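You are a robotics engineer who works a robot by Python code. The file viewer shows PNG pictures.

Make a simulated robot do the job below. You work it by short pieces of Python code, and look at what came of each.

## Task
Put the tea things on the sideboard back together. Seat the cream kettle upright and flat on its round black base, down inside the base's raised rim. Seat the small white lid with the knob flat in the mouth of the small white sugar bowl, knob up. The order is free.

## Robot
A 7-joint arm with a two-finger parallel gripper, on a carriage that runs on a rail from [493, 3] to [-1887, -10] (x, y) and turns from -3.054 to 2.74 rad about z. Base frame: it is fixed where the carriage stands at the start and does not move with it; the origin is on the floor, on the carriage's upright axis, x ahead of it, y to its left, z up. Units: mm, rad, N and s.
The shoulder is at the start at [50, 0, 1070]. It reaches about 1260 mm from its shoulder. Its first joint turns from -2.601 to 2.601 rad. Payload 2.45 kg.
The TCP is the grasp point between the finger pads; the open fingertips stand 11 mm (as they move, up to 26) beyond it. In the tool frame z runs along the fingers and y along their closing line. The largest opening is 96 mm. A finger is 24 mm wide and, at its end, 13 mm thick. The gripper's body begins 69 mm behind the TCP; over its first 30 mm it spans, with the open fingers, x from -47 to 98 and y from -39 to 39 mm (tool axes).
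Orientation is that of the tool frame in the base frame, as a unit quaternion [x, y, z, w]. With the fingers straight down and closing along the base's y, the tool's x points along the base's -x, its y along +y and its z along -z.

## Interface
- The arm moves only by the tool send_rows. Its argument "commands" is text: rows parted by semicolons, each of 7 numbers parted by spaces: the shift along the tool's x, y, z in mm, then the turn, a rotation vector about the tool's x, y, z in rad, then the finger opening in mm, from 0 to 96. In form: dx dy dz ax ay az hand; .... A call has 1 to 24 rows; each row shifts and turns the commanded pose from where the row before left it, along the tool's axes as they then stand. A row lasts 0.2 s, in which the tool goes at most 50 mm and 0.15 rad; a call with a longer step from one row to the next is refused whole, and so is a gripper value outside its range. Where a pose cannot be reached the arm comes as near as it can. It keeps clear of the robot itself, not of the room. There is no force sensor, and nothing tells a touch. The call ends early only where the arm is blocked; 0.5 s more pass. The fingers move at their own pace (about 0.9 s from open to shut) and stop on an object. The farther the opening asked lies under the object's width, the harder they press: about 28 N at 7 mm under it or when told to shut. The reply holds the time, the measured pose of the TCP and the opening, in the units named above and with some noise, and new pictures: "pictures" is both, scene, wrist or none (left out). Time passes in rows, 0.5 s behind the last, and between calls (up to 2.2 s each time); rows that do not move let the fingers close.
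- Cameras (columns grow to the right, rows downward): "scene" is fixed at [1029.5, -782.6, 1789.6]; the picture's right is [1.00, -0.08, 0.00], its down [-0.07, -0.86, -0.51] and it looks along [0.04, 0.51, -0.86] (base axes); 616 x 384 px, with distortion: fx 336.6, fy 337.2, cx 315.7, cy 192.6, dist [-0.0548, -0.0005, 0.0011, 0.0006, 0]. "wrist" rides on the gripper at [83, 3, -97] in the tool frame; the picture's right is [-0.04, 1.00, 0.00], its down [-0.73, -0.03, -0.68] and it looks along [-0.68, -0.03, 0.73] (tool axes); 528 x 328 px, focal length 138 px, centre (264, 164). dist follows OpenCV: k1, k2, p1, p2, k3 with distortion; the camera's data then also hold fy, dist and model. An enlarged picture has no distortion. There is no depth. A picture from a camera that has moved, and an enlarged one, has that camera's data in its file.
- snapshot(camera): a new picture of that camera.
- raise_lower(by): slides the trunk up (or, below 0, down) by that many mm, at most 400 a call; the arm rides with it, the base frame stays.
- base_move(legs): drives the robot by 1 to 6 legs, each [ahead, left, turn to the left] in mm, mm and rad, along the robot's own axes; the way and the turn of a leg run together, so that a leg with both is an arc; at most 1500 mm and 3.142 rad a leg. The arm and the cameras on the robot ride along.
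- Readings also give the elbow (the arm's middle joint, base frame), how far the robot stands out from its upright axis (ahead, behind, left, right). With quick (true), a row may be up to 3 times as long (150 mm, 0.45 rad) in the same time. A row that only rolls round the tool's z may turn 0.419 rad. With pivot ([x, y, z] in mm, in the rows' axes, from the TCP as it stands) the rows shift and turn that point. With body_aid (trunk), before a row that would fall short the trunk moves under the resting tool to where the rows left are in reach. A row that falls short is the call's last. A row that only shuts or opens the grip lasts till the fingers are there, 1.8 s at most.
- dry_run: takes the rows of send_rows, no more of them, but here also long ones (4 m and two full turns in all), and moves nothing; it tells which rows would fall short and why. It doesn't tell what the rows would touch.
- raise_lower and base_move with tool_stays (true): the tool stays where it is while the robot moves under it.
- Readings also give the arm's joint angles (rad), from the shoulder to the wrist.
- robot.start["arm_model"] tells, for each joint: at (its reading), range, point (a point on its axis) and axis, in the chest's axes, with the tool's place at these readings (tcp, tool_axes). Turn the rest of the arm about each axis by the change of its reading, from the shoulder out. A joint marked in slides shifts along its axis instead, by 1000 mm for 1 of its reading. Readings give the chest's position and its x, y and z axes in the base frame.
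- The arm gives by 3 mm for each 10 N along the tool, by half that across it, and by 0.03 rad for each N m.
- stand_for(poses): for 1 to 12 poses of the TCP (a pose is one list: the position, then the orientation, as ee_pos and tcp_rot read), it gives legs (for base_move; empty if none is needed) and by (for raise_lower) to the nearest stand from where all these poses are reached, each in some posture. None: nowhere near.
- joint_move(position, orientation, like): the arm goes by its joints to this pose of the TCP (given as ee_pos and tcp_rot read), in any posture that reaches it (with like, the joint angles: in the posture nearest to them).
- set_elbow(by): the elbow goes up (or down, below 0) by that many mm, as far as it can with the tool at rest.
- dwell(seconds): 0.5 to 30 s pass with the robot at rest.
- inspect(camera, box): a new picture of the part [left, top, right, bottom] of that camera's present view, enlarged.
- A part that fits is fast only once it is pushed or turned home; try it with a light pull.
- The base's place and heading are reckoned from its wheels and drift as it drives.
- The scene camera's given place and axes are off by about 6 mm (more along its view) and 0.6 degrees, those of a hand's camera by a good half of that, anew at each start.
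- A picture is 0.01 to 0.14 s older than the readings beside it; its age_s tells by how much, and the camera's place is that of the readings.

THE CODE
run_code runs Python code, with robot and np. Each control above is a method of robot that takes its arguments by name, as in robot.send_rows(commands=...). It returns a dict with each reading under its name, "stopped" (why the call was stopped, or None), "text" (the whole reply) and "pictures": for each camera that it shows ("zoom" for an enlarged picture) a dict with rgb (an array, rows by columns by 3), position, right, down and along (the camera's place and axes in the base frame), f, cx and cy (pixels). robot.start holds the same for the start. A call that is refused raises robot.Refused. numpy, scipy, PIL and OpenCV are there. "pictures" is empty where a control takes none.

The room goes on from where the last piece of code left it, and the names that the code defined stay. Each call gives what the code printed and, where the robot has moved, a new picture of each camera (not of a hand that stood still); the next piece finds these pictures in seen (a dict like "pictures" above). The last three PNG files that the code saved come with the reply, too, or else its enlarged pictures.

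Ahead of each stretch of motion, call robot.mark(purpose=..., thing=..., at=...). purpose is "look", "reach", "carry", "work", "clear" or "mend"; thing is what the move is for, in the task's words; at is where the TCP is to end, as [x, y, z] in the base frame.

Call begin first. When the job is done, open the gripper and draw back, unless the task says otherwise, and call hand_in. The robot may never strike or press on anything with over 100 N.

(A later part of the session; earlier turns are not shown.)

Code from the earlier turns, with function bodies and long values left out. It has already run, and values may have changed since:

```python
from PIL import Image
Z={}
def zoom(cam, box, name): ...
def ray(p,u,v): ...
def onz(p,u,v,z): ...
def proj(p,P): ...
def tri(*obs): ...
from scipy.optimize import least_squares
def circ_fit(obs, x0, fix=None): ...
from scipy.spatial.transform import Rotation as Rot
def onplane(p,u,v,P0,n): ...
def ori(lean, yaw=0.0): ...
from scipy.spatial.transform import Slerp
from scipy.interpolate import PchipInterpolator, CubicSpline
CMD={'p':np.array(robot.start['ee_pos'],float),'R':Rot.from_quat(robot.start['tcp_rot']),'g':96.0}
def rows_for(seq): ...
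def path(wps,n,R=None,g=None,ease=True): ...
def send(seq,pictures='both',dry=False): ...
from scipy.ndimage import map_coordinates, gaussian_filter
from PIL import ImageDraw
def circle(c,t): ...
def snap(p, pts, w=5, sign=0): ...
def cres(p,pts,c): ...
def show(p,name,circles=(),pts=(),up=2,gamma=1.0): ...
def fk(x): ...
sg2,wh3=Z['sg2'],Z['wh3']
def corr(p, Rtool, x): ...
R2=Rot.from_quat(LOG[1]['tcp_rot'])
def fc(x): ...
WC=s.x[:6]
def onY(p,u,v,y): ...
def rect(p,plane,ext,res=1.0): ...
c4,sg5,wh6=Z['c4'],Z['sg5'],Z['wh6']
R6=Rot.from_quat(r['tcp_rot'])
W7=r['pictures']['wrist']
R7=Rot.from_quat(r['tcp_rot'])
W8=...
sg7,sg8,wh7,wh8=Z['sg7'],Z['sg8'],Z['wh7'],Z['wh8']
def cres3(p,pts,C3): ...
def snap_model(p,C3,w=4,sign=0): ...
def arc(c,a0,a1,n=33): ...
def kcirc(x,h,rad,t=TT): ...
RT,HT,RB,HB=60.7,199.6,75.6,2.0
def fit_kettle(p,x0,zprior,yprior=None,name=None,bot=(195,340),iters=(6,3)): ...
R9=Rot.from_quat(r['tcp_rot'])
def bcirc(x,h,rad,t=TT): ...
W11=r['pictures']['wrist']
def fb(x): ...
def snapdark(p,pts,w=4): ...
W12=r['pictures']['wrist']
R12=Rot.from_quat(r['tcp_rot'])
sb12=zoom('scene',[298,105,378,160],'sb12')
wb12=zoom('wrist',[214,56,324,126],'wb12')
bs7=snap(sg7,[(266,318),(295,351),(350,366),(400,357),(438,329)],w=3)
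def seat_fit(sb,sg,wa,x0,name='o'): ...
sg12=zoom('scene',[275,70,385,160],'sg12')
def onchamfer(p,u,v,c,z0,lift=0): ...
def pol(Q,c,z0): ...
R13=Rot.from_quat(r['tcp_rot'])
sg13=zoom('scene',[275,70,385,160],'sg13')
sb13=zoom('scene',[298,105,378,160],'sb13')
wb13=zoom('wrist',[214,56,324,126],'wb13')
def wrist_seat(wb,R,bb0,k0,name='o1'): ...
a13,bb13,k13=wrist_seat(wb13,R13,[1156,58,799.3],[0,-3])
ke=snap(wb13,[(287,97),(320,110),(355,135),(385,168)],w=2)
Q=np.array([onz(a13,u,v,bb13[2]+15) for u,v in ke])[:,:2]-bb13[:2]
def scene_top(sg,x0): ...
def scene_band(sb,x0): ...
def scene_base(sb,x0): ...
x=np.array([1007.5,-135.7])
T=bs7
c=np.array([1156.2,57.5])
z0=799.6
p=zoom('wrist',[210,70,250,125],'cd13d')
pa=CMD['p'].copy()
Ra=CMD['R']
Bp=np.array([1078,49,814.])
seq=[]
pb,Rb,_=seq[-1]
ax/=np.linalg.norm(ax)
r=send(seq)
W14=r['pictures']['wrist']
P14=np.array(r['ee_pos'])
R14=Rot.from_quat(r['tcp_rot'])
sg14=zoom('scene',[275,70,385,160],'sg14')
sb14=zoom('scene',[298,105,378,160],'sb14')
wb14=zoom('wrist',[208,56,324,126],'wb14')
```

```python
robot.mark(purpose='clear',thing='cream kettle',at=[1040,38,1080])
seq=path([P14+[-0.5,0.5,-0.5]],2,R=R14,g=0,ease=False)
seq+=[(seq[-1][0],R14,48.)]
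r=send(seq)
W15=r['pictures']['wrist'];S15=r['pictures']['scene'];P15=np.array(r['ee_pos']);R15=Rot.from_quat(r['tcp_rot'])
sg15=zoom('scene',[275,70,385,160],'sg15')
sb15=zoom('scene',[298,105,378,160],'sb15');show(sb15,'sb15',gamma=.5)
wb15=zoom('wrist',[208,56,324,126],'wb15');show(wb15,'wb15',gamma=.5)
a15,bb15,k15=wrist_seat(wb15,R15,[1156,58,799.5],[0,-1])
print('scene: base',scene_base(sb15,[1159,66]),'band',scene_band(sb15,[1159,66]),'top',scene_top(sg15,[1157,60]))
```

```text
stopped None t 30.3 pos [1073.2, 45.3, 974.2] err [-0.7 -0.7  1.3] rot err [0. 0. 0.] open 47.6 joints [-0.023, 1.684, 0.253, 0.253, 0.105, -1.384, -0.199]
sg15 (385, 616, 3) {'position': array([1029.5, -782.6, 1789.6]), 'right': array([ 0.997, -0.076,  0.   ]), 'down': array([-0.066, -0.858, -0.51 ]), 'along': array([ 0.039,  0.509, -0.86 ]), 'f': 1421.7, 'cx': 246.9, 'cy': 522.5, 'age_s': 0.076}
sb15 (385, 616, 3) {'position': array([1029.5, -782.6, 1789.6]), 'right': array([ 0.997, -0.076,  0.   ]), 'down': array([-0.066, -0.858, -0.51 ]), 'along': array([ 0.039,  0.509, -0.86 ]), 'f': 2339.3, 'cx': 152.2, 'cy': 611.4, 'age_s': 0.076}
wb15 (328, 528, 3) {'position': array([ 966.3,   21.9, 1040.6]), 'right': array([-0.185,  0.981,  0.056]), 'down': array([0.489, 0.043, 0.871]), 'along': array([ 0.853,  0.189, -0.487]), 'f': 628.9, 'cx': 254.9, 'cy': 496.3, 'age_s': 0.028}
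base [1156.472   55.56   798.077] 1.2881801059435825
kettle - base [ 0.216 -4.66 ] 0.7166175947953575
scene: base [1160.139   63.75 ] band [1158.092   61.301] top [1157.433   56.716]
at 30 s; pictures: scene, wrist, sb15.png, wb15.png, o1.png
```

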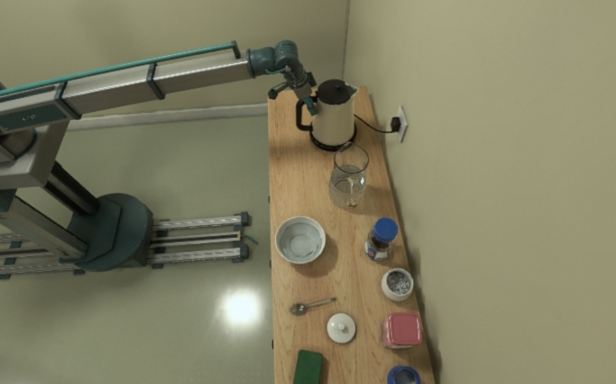

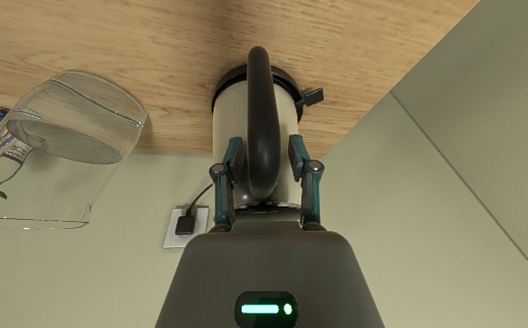

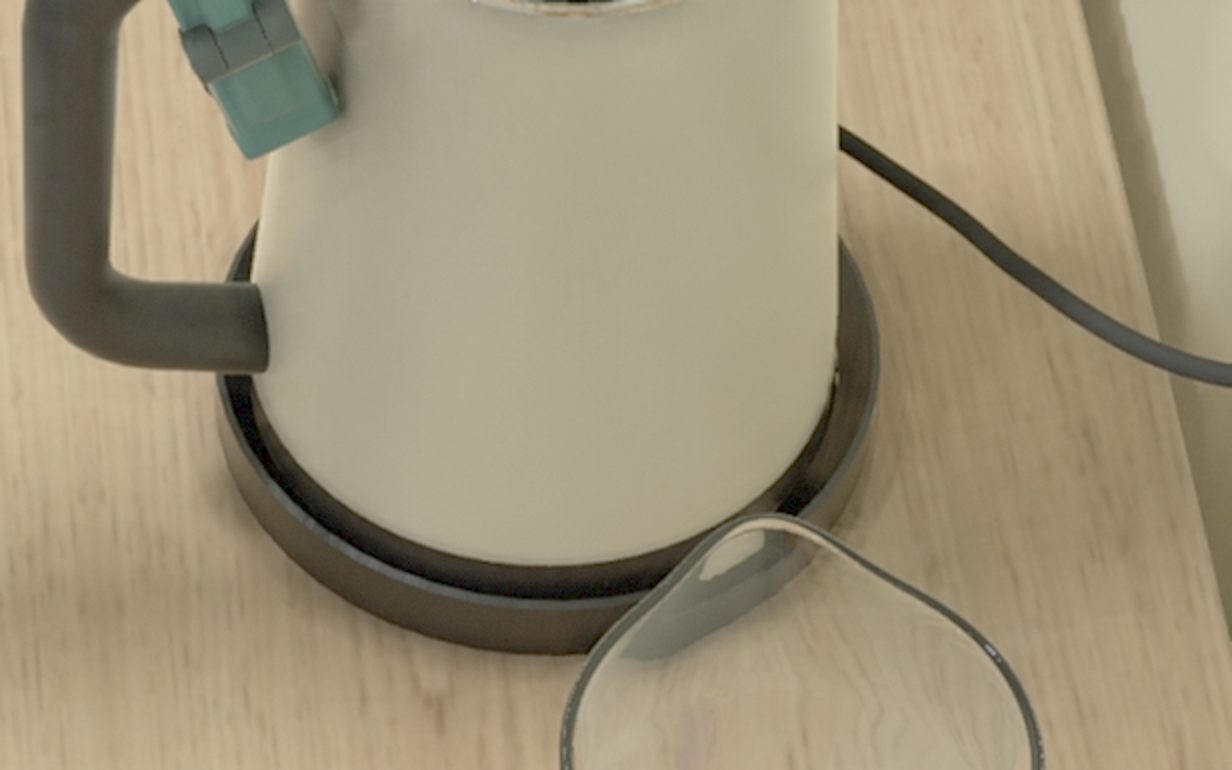

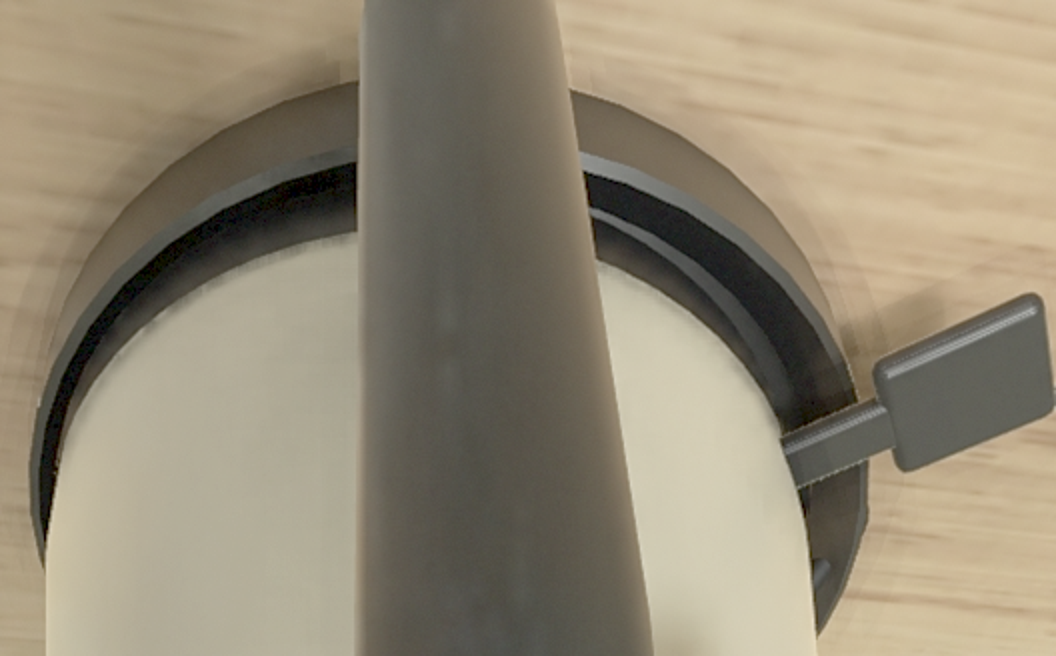

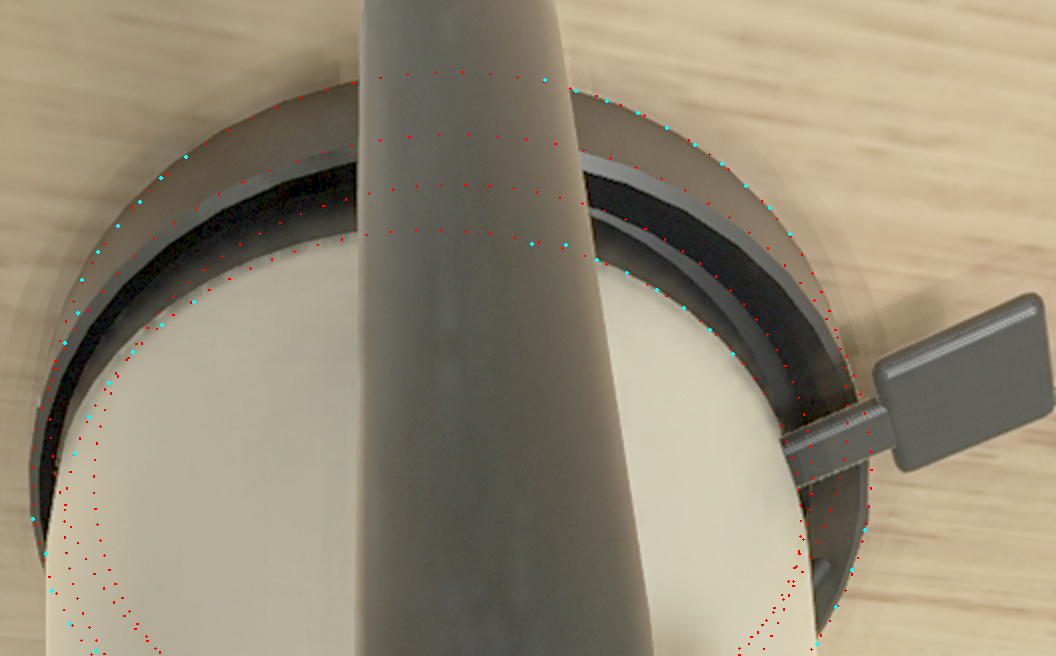

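```python
a15=corr(wb15,R15,WC);a14=corr(wb14,R14,WC)
def fitpair(a,wb,be,te,ce,z0=799.3):
    be=np.vstack([snap(wb,q,w=3) for q in be]);te=np.vstack([snap(wb,q,w=2.5) for q in te]);ce=np.vstack([snap(wb,q,w=3) for q in ce])
    s=least_squares(lambda x:np.r_[cres(a,te,[x[0],x[1],x[2]+21.7,90.6]),cres(a,be,[x[0],x[1],x[2],89.7]),(x[2]-z0)*3],[1156,57,z0],loss='soft_l1');bb=s.x
    s2=least_squares(lambda x:cres(a,ce,[*(bb[:2]+x),bb[2]+30,78.6]),[0,-3],loss='soft_l1')
    print('base',bb,np.sqrt(np.mean(s.fun**2)).round(2),'kettle-base',s2.x,np.sqrt(np.mean(s2.fun**2)).round(2))
    return bb,s2.x,list(be)+list(te)+list(ce)
b14,k14,p14=fitpair(a14,wb14,[[(36,150),(60,108),(110,62),(186,36)],[(304,44),(350,68),(395,107)]],[[(19,235),(23,272),(37,308)],[(441,230),(436,268),(428,292)]],[[(56,205),(85,168),(130,135),(186,117)],[(318,128),(355,152),(390,186)]])
b15,k15,p15=fitpair(a15,wb15,[[(32,155),(56,112),(105,67),(172,42)],[(292,47),(340,68),(390,112)]],[[(15,225),(16,252),(21,275)],[(433,235),(427,280),(413,310)]],[[(38,208),(66,168),(112,134),(172,117)],[(303,133),(340,158),(375,195)]])
show(a15,'o1',[[*b15,89.7],[*b15[:2],b15[2]+21.7,90.6],[*(b15[:2]+k15),b15[2]+30,78.6]],p15,gamma=.5)
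wt15=zoom('wrist',[224,170,304,222],'wt15');show(wt15,'wt15',gamma=.5)
A=Image.fromarray((255*(W14['rgb']/255.)**.6).astype('uint8')).crop((200,150,330,230)).resize((1040,640),Image.BICUBIC)
B=Image.fromarray((255*(W15['rgb']/255.)**.6).astype('uint8')).crop((200,150,330,230)).resize((1040,640),Image.BICUBIC)
im=Image.new('RGB',(1040,1280));im.paste(A,(0,0));im.paste(B,(0,640));im.save('o2.png')
im=Image.new('RGB',(1232,1540));
for i,p in enumerate((sg14,sg15)): im.paste(Image.fromarray((255*(p['rgb']/255.)**.6).astype('uint8')).resize((1232,770),Image.BICUBIC),(0,770*i))
im.save('o3.png')
```

```text
base [1156.87    58.393  798.993] 0.73 kettle-base [-0.717 -0.85 ] 0.94
base [1155.838   54.771  799.144] 1.08 kettle-base [-0.996 -5.947] 0.58
wt15 (328, 528, 3) {'position': array([ 966.3,   21.9, 1040.6]), 'right': array([-0.185,  0.981,  0.056]), 'down': array([0.489, 0.043, 0.871]), 'along': array([ 0.853,  0.189, -0.487]), 'f': 871.5, 'cx': 264.0, 'cy': -37.8, 'age_s': 0.028}
at 30 s; pictures: wt15.png, o2.png, o3.png
```

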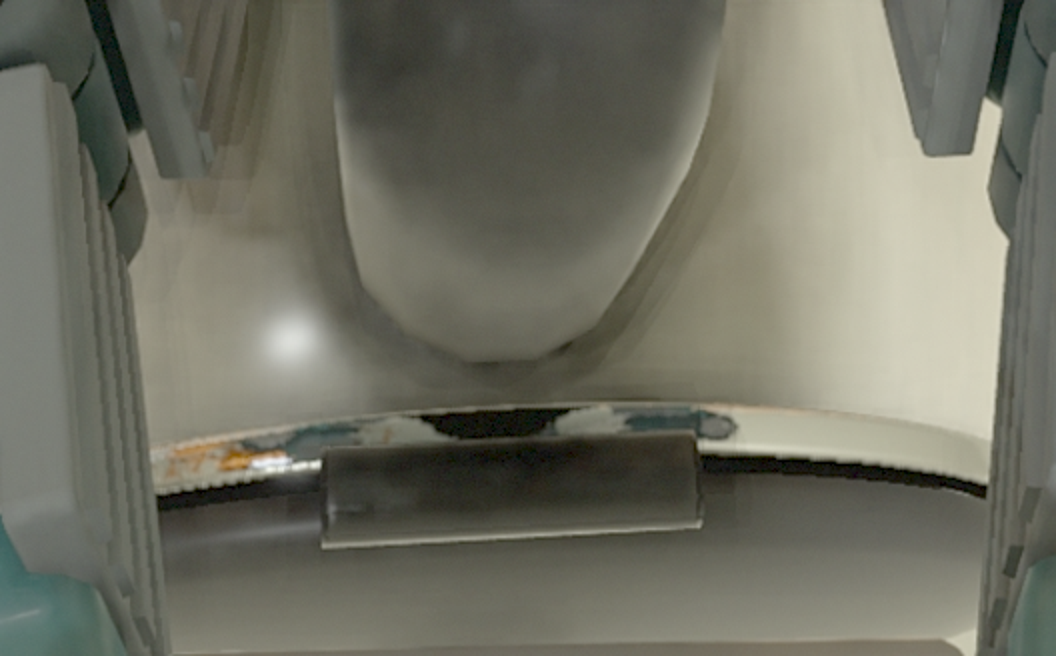

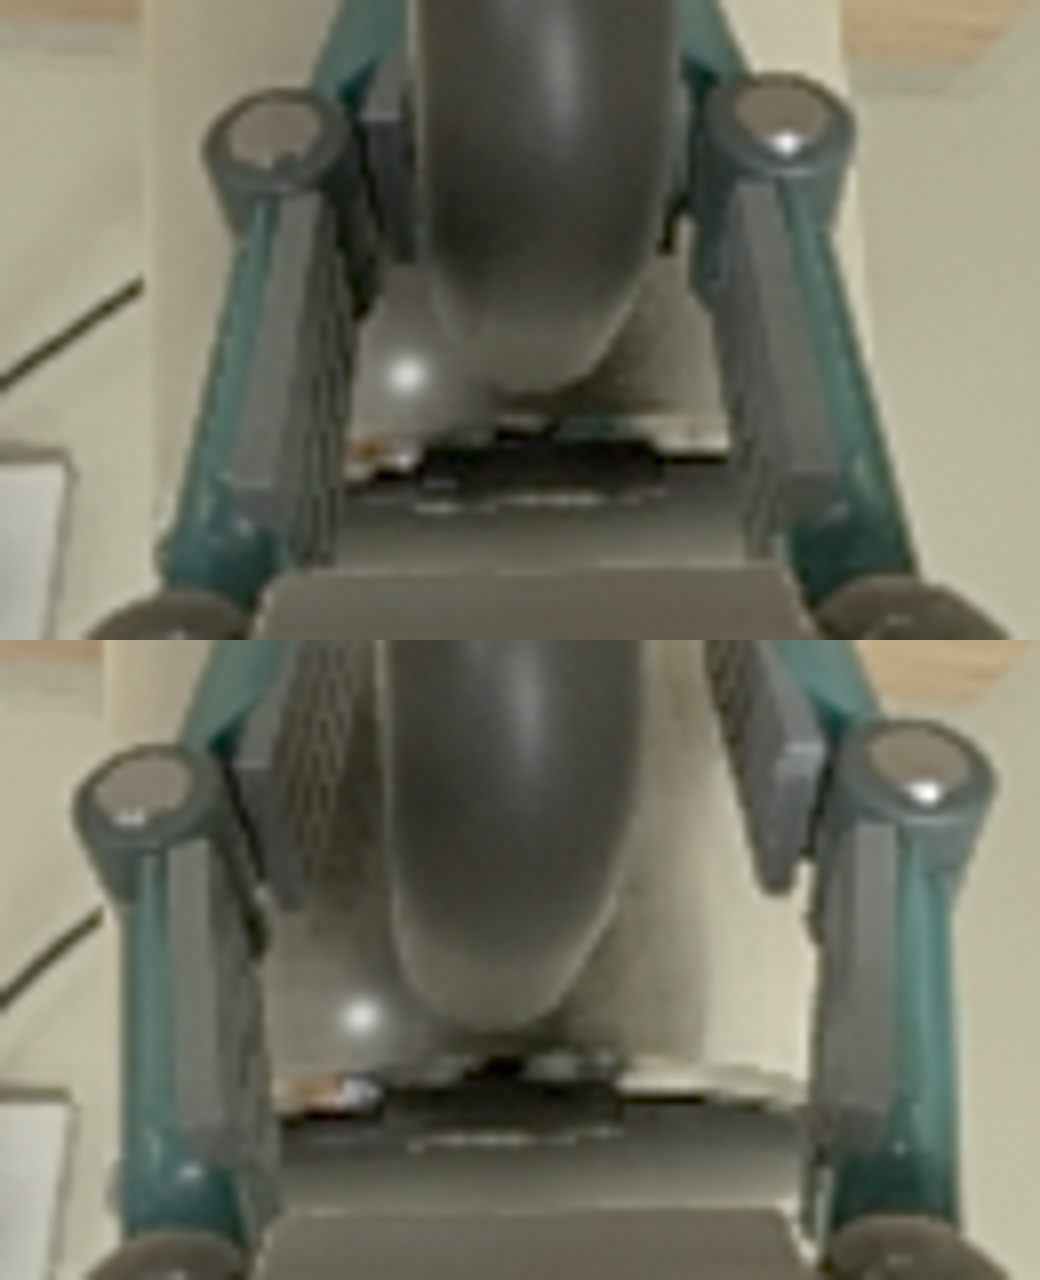

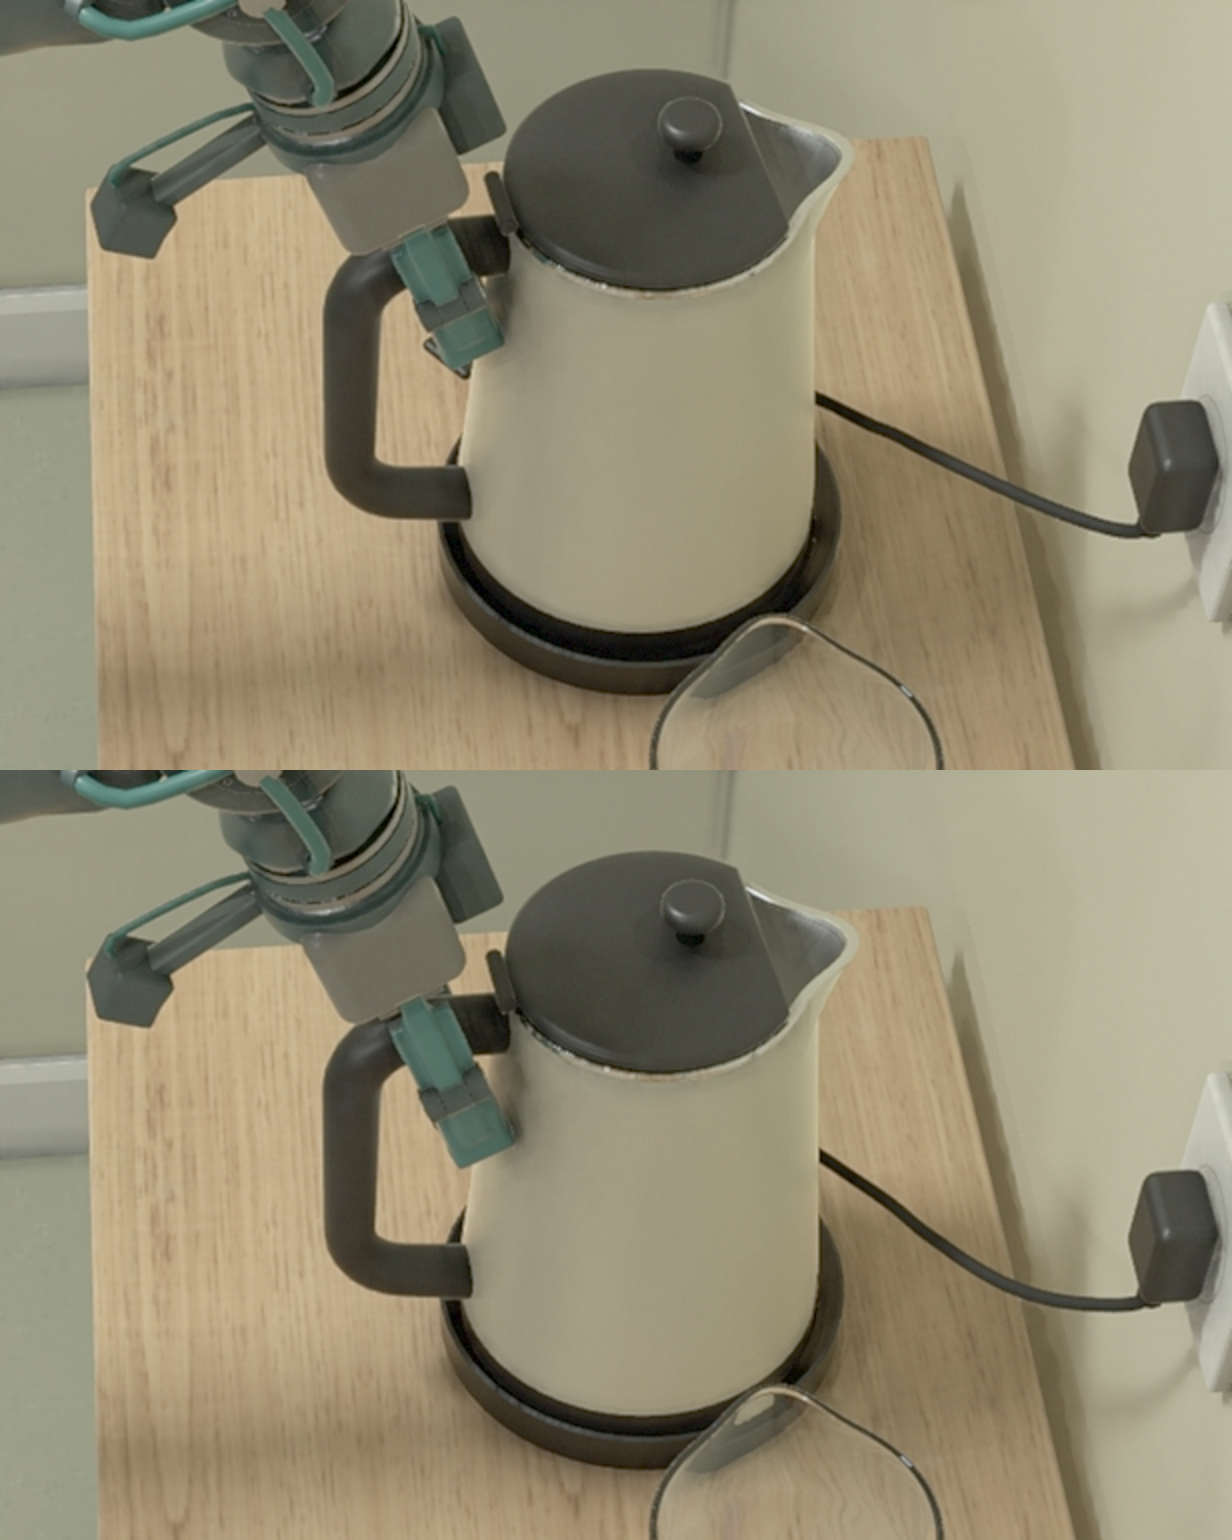

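```python
ims=[Image.fromarray((255*(W['rgb']/255.)**.6).astype('uint8')).crop((225,180,305,228)).resize((640,384),Image.BICUBIC) for W in(W7,W8,W11,W12,W14,W15)]
im=Image.new('RGB',(1280,1152))
for i,q in enumerate(ims): im.paste(q,(640*(i%2),384*(i//2)))
d=ImageDraw.Draw(im)
for j in range(3): d.line([(0,384*j+220),(1280,384*j+220)],fill='red')
im.save('o1.png')
sL=zoom('scene',[304,112,336,154],'sL');show(sL,'sL',gamma=.45)
sR=zoom('scene',[330,112,362,154],'sR');show(sR,'sR',gamma=.45)
```

```text
sL (385, 616, 3) {'position': array([1029.5, -782.6, 1789.6]), 'right': array([ 0.997, -0.076,  0.   ]), 'down': array([-0.066, -0.858, -0.51 ]), 'along': array([ 0.039,  0.509, -0.86 ]), 'f': 3065.6, 'cx': 268.8, 'cy': 736.1, 'age_s': 0.076}
sR (385, 616, 3) {'position': array([1029.5, -782.6, 1789.6]), 'right': array([ 0.997, -0.076,  0.   ]), 'down': array([-0.066, -0.858, -0.51 ]), 'along': array([ 0.039,  0.509, -0.86 ]), 'f': 3065.6, 'cx': 30.9, 'cy': 736.1, 'age_s': 0.076}
at 30 s; pictures: o1.png, sL.png, sR.png
```

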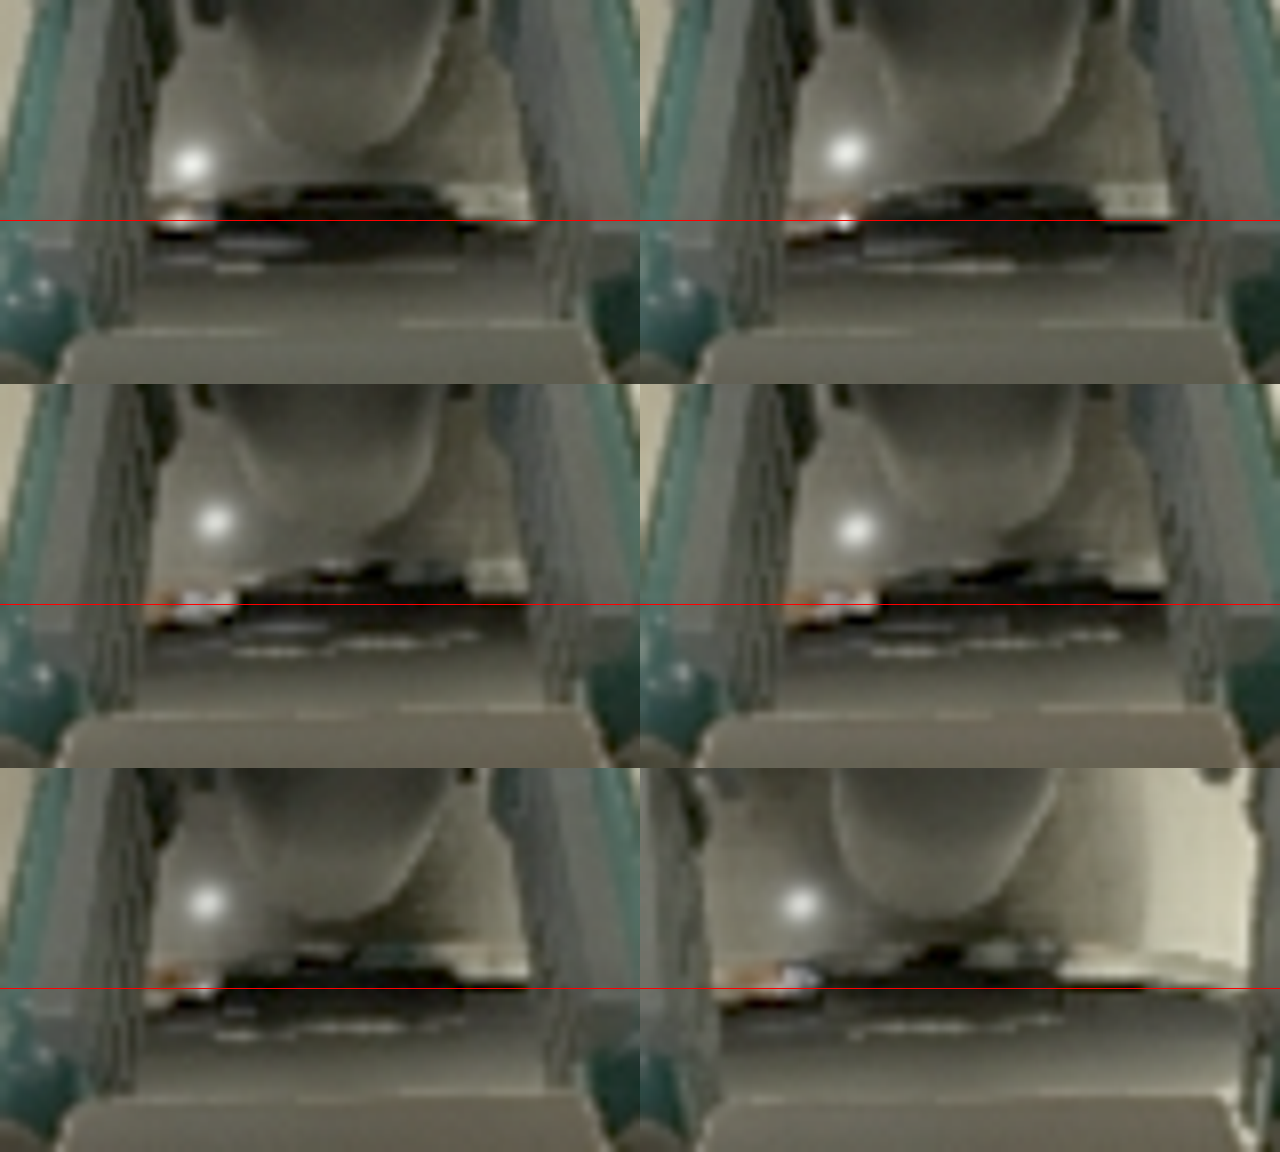

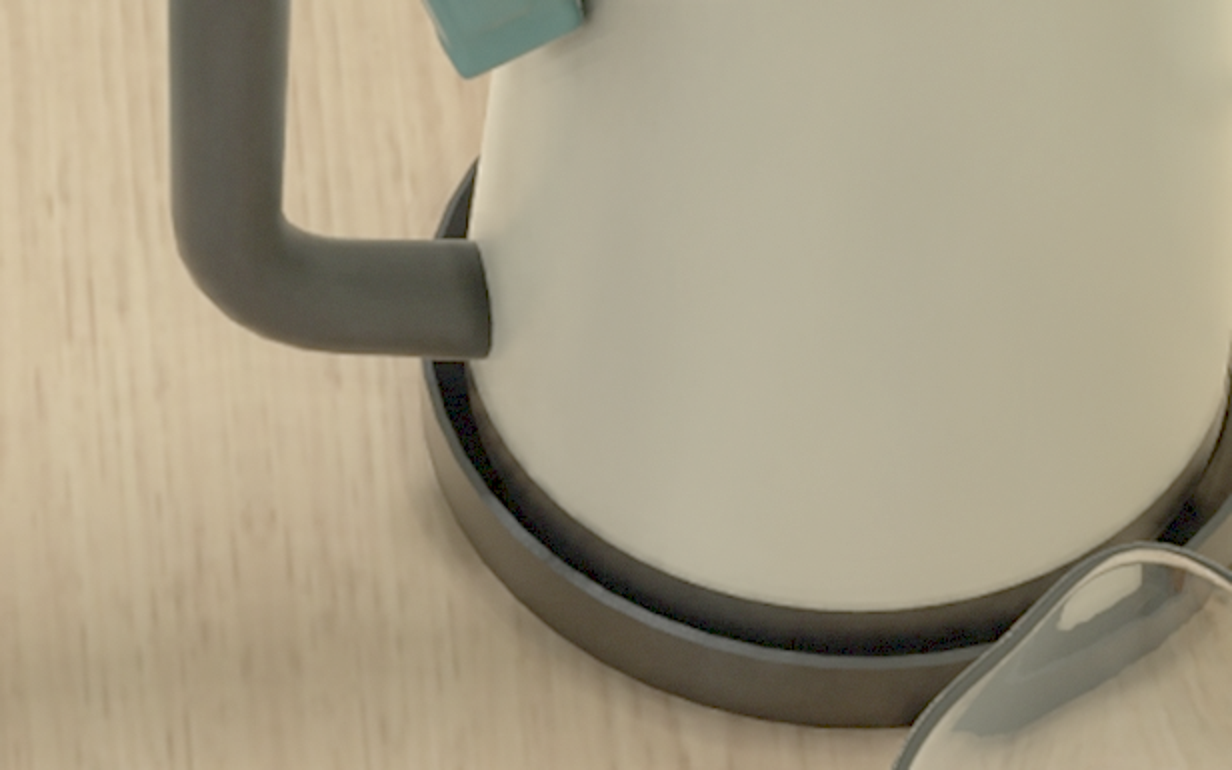

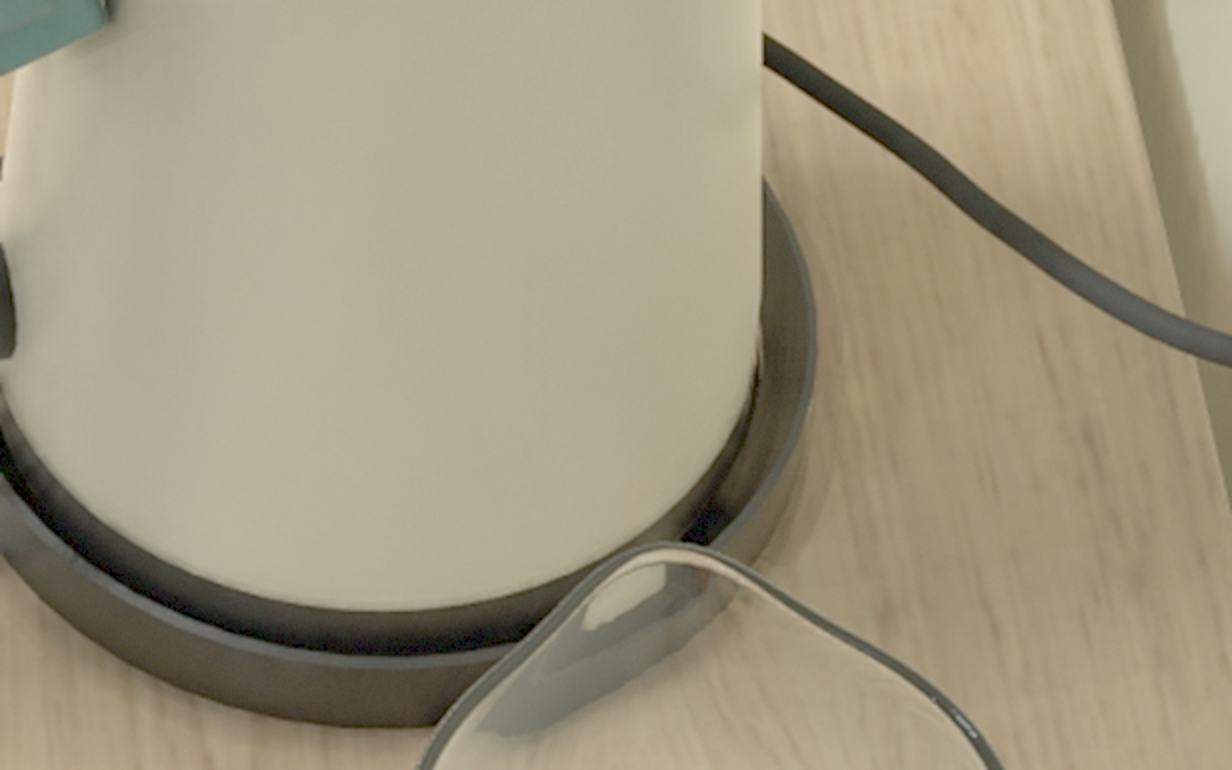

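```python
def linepts(p,a,b,w=3):
    a=np.array(a,float);b=np.array(b,float)
    q=snap(p,[a,(2*a+b)/3,(a+2*b)/3,b],w=w)
    return q
def tplane(p,pts):
    D=np.array([ray(p,u,v)[1] for u,v in pts]);w=np.ones(len(D))
    for _ in range(5):
        n=np.linalg.svd(D*w[:,None])[2][-1];e=D@n*p['f'];w=1/np.sqrt(1+(e/.4)**2)
    return n,np.median(np.abs(e))
def axis_plane(p,L,Rr):
    n1,e1=tplane(p,L);n2,e2=tplane(p,Rr)
    n1*=np.sign(n1@p['right']);n2*=np.sign(n2@p['right']);n=n1+n2;n/=np.linalg.norm(n)
    return n,round(e1,2),round(e2,2)
ws15=zoom('wrist',[196,95,316,175],'ws15');show(ws15,'ws15')
show(wh7,'o1');show(sg15,'o2')
```

```text
ws15 (328, 528, 3) {'position': array([ 966.3,   21.9, 1040.6]), 'right': array([-0.185,  0.981,  0.056]), 'down': array([0.489, 0.043, 0.871]), 'along': array([ 0.853,  0.189, -0.487]), 'f': 566.5, 'cx': 296.8, 'cy': 282.9, 'age_s': 0.028}
at 30 s; pictures: ws15.png, o1.png, o2.png
```

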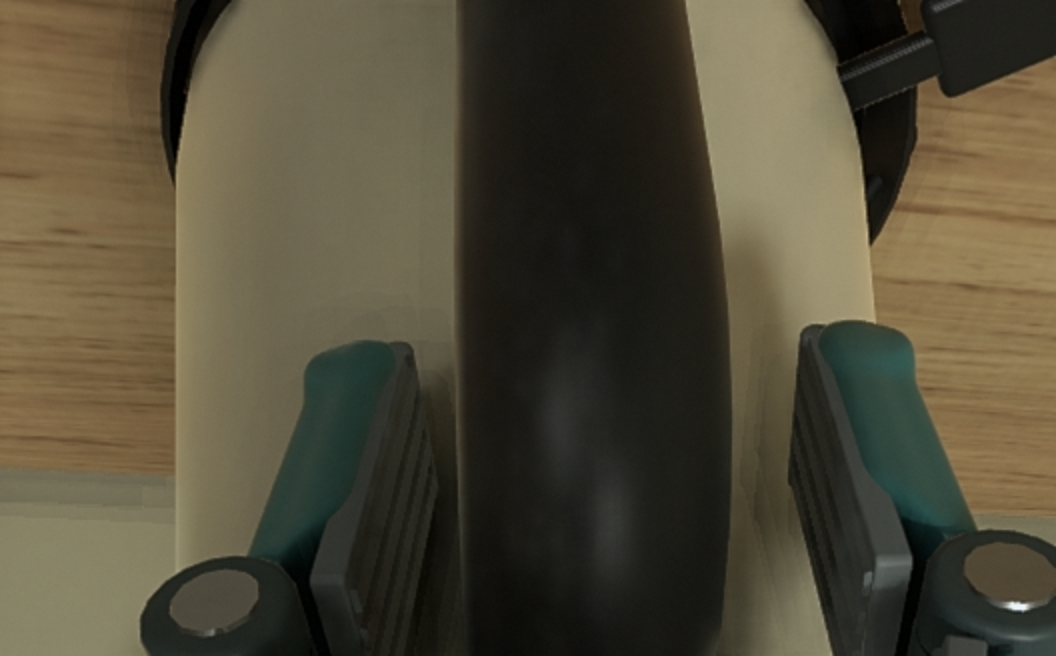

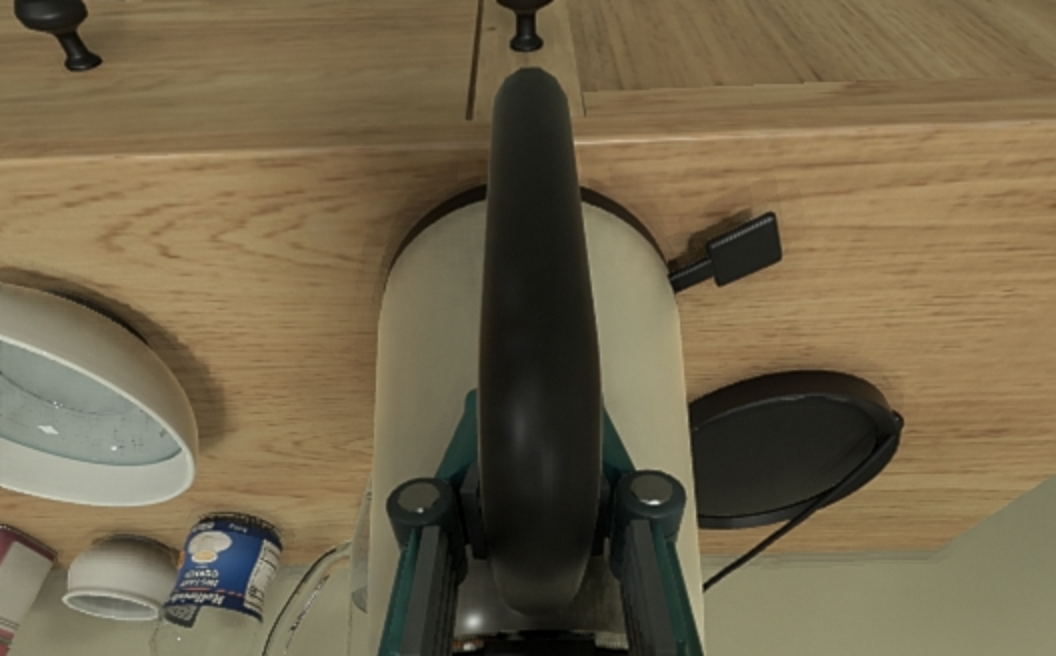

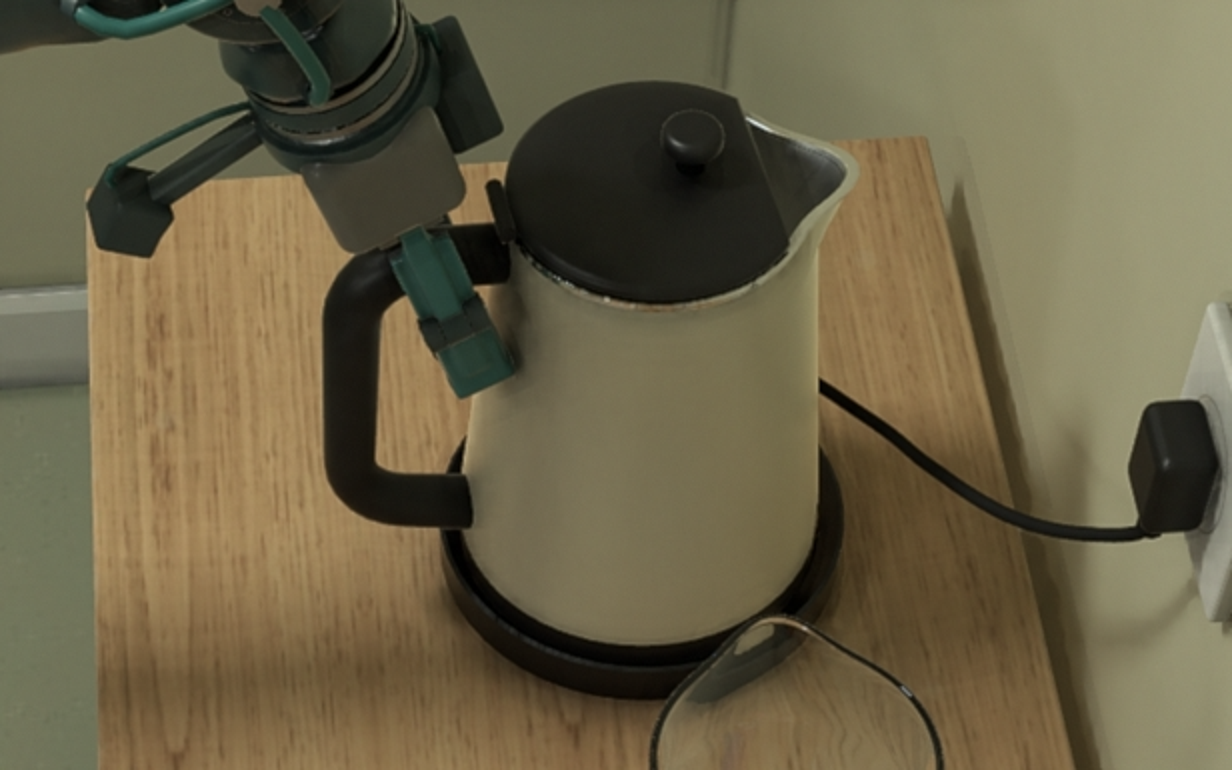

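```python
def snapc(p,a,b,w=3,n=25):
    # colour edge along a straight segment
    img=gaussian_filter(p['rgb'].astype(float),(0.8,0.8,0));a=np.array(a,float);b=np.array(b,float)
    t=(b-a)/np.linalg.norm(b-a);nn=np.array([-t[1],t[0]]);k=np.arange(-w,w+.01,.05);out=[]
    for s_ in np.linspace(0,1,n):
        q=a+s_*(b-a);d=0
        for c in range(3):
            v=np.mean([map_coordinates(img[...,c],[q[1]+k*nn[1]+j*t[1],q[0]+k*nn[0]+j*t[0]],order=3,prefilter=False,mode='nearest') for j in range(-3,4)],0)
            d=d+np.gradient(v)**2
        out.append(q+nn*k[np.argmax(d)]+.5)
    return np.array(out)
def slope(p,a,b):
    n,e=tplane(p,snapc(p,a,b));n*=np.sign(n@p['right']);return n.round(4).tolist(),round(e,2)
a7=corr(wh7,R7,WC);aw=corr(Z['ws15'],R15,WC)
print('flat L',slope(a7,(189,172),(186,232)),'R',slope(a7,(341,168),(351,290)))
a5=corr(wh3,R2,WC);print('flat2 L',slope(a5,(196,172),(196,210)),'R',slope(a5,(340,175),(341,205)))
a6=corr(Z['c5'],R6,WC);print('flat3 L',slope(a6,(112,85),(107,215)),'R',slope(a6,(413,80),(424,208)))
print('now L',slope(aw,(88,105),(88,232)),'R',slope(aw,(433,100),(437,157)))
a12=corr(Z['cd3'],R9,WC);print('hover 9 L',slope(a12,(127,5),(130,180)),'R',slope(a12,(394,5),(414,190)))
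print('scene flat L',slope(sg5,(254,175),(252,245)),'R',slope(sg5,(443,195),(455,260)))
print('scene now L',slope(Z['sL'],(245,40),(236,100)),'R',slope(Z['sR'],(381,5),(381,140)),'R long',slope(sg15,(409,140),(409,255)))
```

```text
flat L ([0.2918, 0.9503, -0.1086], np.float64(0.09)) R ([-0.2889, 0.9506, 0.1136], np.float64(0.06))
flat2 L ([0.1876, 0.9774, -0.0975], np.float64(0.04)) R ([-0.2086, 0.9719, 0.1092], np.float64(0.07))
flat3 L ([0.2937, 0.9496, -0.1099], np.float64(0.07)) R ([-0.2828, 0.9527, 0.1109], np.float64(0.04))
now L ([0.1272, 0.9854, -0.1132], np.float64(0.03)) R ([-0.4322, 0.8948, 0.1121], np.float64(0.06))
hover 9 L ([0.2671, 0.9522, -0.148], np.float64(0.1)) R ([-0.3069, 0.9485, 0.0784], np.float64(0.06))
scene flat L ([0.9945, -0.0032, -0.1046], np.float64(0.05)) R ([0.9954, 0.0419, 0.0866], np.float64(0.02))
scene now L ([0.9784, -0.1772, -0.1068], np.float64(0.06)) R ([0.9862, -0.1346, 0.0967], np.float64(0.05)) R long ([0.9862, -0.1343, 0.097], np.float64(0.09))
at 30 s; pictures: none, as the robot has not moved
```

```python
a=corr(wb15,R15,WC);print('grommet',pol(onz(a,433,252,806),b15[:2],799))
Rl=ori(np.radians(8),0.0)
p0=CMD['p'].copy();zt=CMD['R'].apply([0,0,1])
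robot.mark(purpose='clear',thing='cream kettle',at=(p0-85*zt).round().tolist())
seqA=[(p0-d*zt,CMD['R'],48.) for d in(8,26,50,74)]
save=dict(CMD);CMD['p']=seqA[-1][0]
T1=np.array([1050,-340,1030.])
P=np.array([CMD['p'],p0-92*zt+[-3,-28,0],[1042,-150,1062],T1])
s=np.r_[0,np.cumsum(np.linalg.norm(np.diff(P,axis=0),axis=1))];f=PchipInterpolator(s,P,axis=0)
steps=np.array([27,34,42,46,46,46,46,42,34,24,12.]);cs=np.cumsum(steps)/steps.sum()*s[-1]
sl=Slerp([0,1],Rot.concatenate([save['R'],Rl]))
seqB=[(f(x),sl(min(1,x/s[-1])),48.) for x in cs]
CMD.update(save)
print(np.array([q[0] for q in seqA+seqB]).round())
d=send(seqA+seqB,dry=True)
```

```text
grommet (101.4, 95.0, 7.0)
[[1072.   45.  980.]
 [1066.   43.  998.]
 [1059.   41. 1020.]
 [1052.   38. 1043.]
 [1045.   16. 1058.]
 [1043.  -14. 1061.]
 [1042.  -54. 1061.]
 [1042. -100. 1062.]
 [1042. -145. 1062.]
 [1042. -189. 1060.]
 [1044. -234. 1054.]
 [1046. -274. 1047.]
 [1048. -306. 1039.]
 [1049. -329. 1033.]
 [1050. -340. 1030.]]
every row is in reach
at 30 s; pictures: scene, wrist
```

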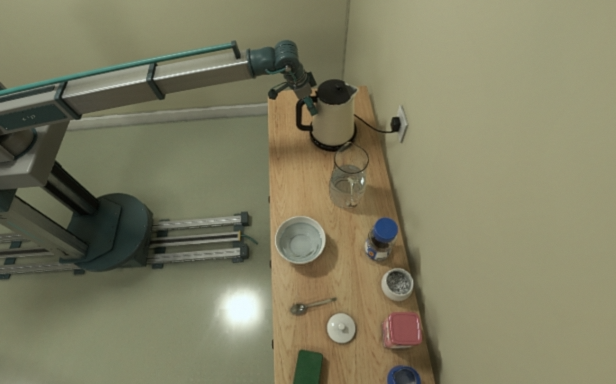

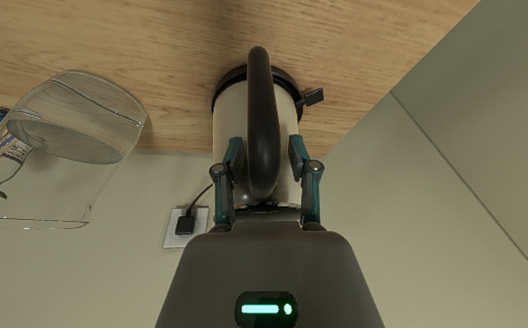

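```python
r=send(seqA+seqB,pictures='none')
robot.mark(purpose='reach',thing='small white lid',at=[1110,-643,832])
r=robot.base_move(legs=[[365,0,0]],tool_stays=True)
print(r['text'])
P16=np.array(r['ee_pos']);R16=Rot.from_quat(r['tcp_rot'])
W16=robot.snapshot(camera='wrist')['pictures']['wrist']
def zoom_at(cam,p,X,hw,hh,name):
    c=proj(p,X)[0];return zoom(cam,[int(c[0]-hw),int(c[1]-hh),int(c[0]+hw),int(c[1]+hh)],name)
wl16=zoom_at('wrist',W16,[1110,-642,815],36,22,'wl16')
ws16=zoom_at('wrist',W16,[1277,-546,845],36,22,'ws16')
wk16=zoom_at('wrist',W16,[1150,50,890],75,60,'wk16')
```

```text
stopped None t 33.8 pos [1047.9, -341.1, 1033.0] err [-2.1 -1.1  3. ] rot err [0.004 0.002 0.002] open 47.6 joints [0.34, 1.742, 0.291, 0.291, 0.049, -1.613, -0.333]
time_s: 41.7
ee_pos: [1044.7, -342.7, 1032.9]
tcp_rot: [0.001, 0.998, 0.001, 0.07]
opening: 47.6
joint angles: [0.518, 1.82, 0.129, 0.129, 0.07, -1.702, -0.504]
elbow: [933.8, -293.2, 1223.3]
trunk travel left (down, up): [-575.0, 135.0]
robot x, y, heading: [363.8, 2.3, 0.004]
stands out: [719.0, 2460.0, 282.0, 395.0]
chest position: [362.0, 1.6, 1069.9]
chest axes: [[1.0, -0.0023, 0.0001], [0.0023, 1.0, 0.0002], [-0.0001, -0.0002, 1.0]]
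wl16 (328, 528, 3) {'position': array([ 950.9, -340. , 1117.4]), 'right': array([0.042, 0.999, 0.01 ]), 'down': array([ 0.633, -0.034,  0.773]), 'along': array([ 0.773, -0.027, -0.634]), 'f': 1013.3, 'cx': 1202.7, 'cy': 552.7, 'age_s': 0.046}
ws16 (328, 528, 3) {'position': array([ 950.9, -340. , 1117.4]), 'right': array([0.042, 0.999, 0.01 ]), 'down': array([ 0.633, -0.034,  0.773]), 'along': array([ 0.773, -0.027, -0.634]), 'f': 1013.3, 'cx': 726.0, 'cy': 164.0, 'age_s': 0.046}
Traceback (most recent call last):
  File "code50", line 12, in <module>
    wk16=zoom_at('wrist',W16,[1150,50,890],75,60,'wk16')
  File "code50", line 9, in zoom_at
    c=proj(p,X)[0];return zoom(cam,[int(c[0]-hw),int(c[1]-hh),int(c[0]+hw),int(c[1]+hh)],name)
                          ~~~~^^^^^^^^^^^^^^^^^^^^^^^^^^^^^^^^^^^^^^^^^^^^^^^^^^^^^^^^^^^^^^^^
  File "code1", line 11, in zoom
    r=robot.inspect(camera=cam, box=box)
Refused: 529 is not a number from 0 to 528
at 42 s; pictures: scene, wrist, wl16.png, ws16.png
```

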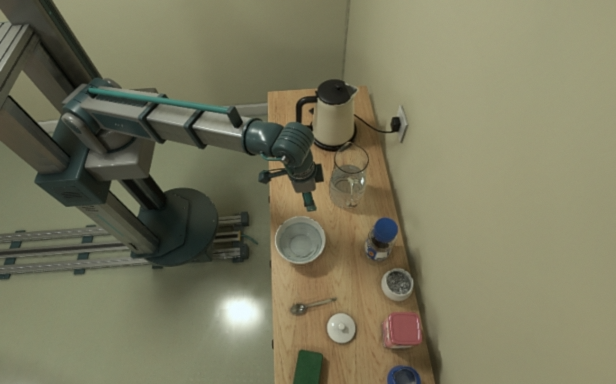

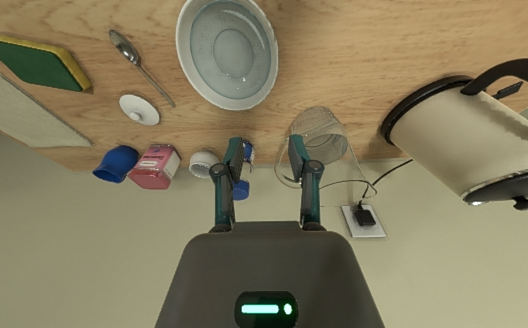

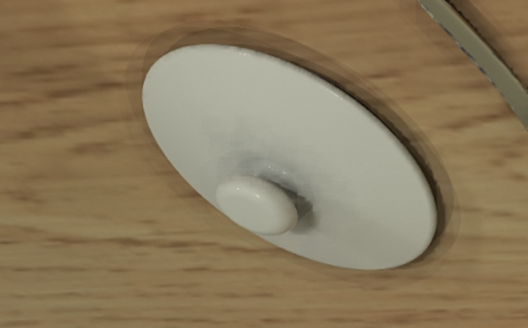

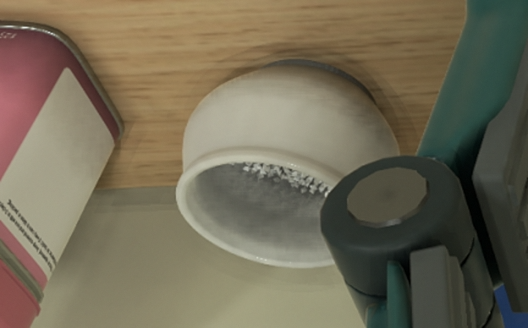

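```python
wk16=zoom('wrist',[372,62,490,160],'wk16');show(wk16,'wk16',gamma=.6)
sb16=zoom('scene',[298,105,378,160],'sb16');sg16=zoom('scene',[275,70,385,160],'sg16')
print('scene: base',scene_base(sb16,[1160,64]),'band',scene_band(sb16,[1158,61]),'top',scene_top(sg16,[1157,57]))
al=corr(Z['wl16'],R16,WC);asg=corr(Z['ws16'],R16,WC);l2=Z['l2'];s1=Z['s1']
Lw=np.vstack([snap(al,[(205,215),(165,165),(143,100),(160,58),(210,44),(280,63),(350,100),(410,155),(437,220),(420,258),(370,270),(310,260)],w=4)])
Ls=snap(l2,[(178,195),(200,118),(292,70),(385,118),(414,200),(385,282),(297,323),(205,278),(180,215)],w=4)
Bs=snap(s1,[(240,90),(270,71),(310,64),(370,83),(415,135),(428,185),(420,220)],w=3)
Bs2=snap(s1,[(225,160),(240,108),(280,80),(320,78),(370,98),(405,140),(415,190),(395,240),(340,265),(280,250),(238,205)],w=3)
Bw=snap(asg,[(177,190),(190,222),(230,252),(280,266),(325,266)],w=3)
Bw2=snap(asg,[(320,172),(270,162),(220,163),(190,180),(187,200),(205,228),(250,252),(300,261)],w=3)
def f(x):
    so=x[8:10]
    return np.r_[cres(al,Lw,x[:4]),cres(l2,Ls,[x[0]+so[0],x[1]+so[1],x[2],x[3]]),cres(asg,Bw,x[4:8]),cres(s1,Bs,[x[4]+so[0],x[5]+so[1],x[6],x[7]]),cres(asg,Bw2,[*x[4:7],x[10]]),cres(s1,Bs2,[x[4]+so[0],x[5]+so[1],x[6],x[10]])]
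s=least_squares(f,[1110,-642,806,39,1277,-546,865,39,2,4,35],loss='soft_l1');print(s.x,np.sqrt(np.mean(s.fun**2)));xl=s.x
show(al,'o1',[xl[:4]],Lw);show(asg,'o2',[xl[4:8],[*xl[4:7],xl[10]]],list(Bw)+list(Bw2))
show(s1,'o3',[[xl[4]+xl[8],xl[5]+xl[9],xl[6],xl[7]],[xl[4]+xl[8],xl[5]+xl[9],xl[6],xl[10]]],list(Bs)+list(Bs2))
l2c=dict(l2);l2c['position']=l2['position']-[xl[8],xl[9],0]
print('knob',tri((al,257,205),(l2c,301,184)),'knob dia',61/l2['f']*np.dot(np.array([1112,-638,828])-l2['position'],l2['along']))
show(wk16,'wk16',gamma=.6)
```

```text
wk16 (328, 528, 3) {'position': array([ 950.9, -340. , 1117.4]), 'right': array([0.042, 0.999, 0.01 ]), 'down': array([ 0.633, -0.034,  0.773]), 'along': array([ 0.773, -0.027, -0.634]), 'f': 462.5, 'cx': -294.9, 'cy': 341.4, 'age_s': 0.046}
sb16 (385, 616, 3) {'position': array([1029.5, -782.6, 1789.6]), 'right': array([ 0.997, -0.076,  0.   ]), 'down': array([-0.066, -0.858, -0.51 ]), 'along': array([ 0.039,  0.509, -0.86 ]), 'f': 2339.3, 'cx': 152.2, 'cy': 611.4, 'age_s': 0.061}
sg16 (385, 616, 3) {'position': array([1029.5, -782.6, 1789.6]), 'right': array([ 0.997, -0.076,  0.   ]), 'down': array([-0.066, -0.858, -0.51 ]), 'along': array([ 0.039,  0.509, -0.86 ]), 'f': 1421.7, 'cx': 246.9, 'cy': 522.5, 'age_s': 0.061}
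scene: base [1160.146   63.383] band [1158.542   61.223] top [1157.514   56.714]
[1103.666 -641.059  810.665   38.835 1273.424 -542.41   866.164   38.944
    7.143    1.967   34.881] 2.0120281996344413
knob (array([1103.8, -641.5,  832.7]), [0.1, 0.1]) knob dia 19.677240525395295
at 42 s; pictures: o2.png, o3.png, wk16.png
```

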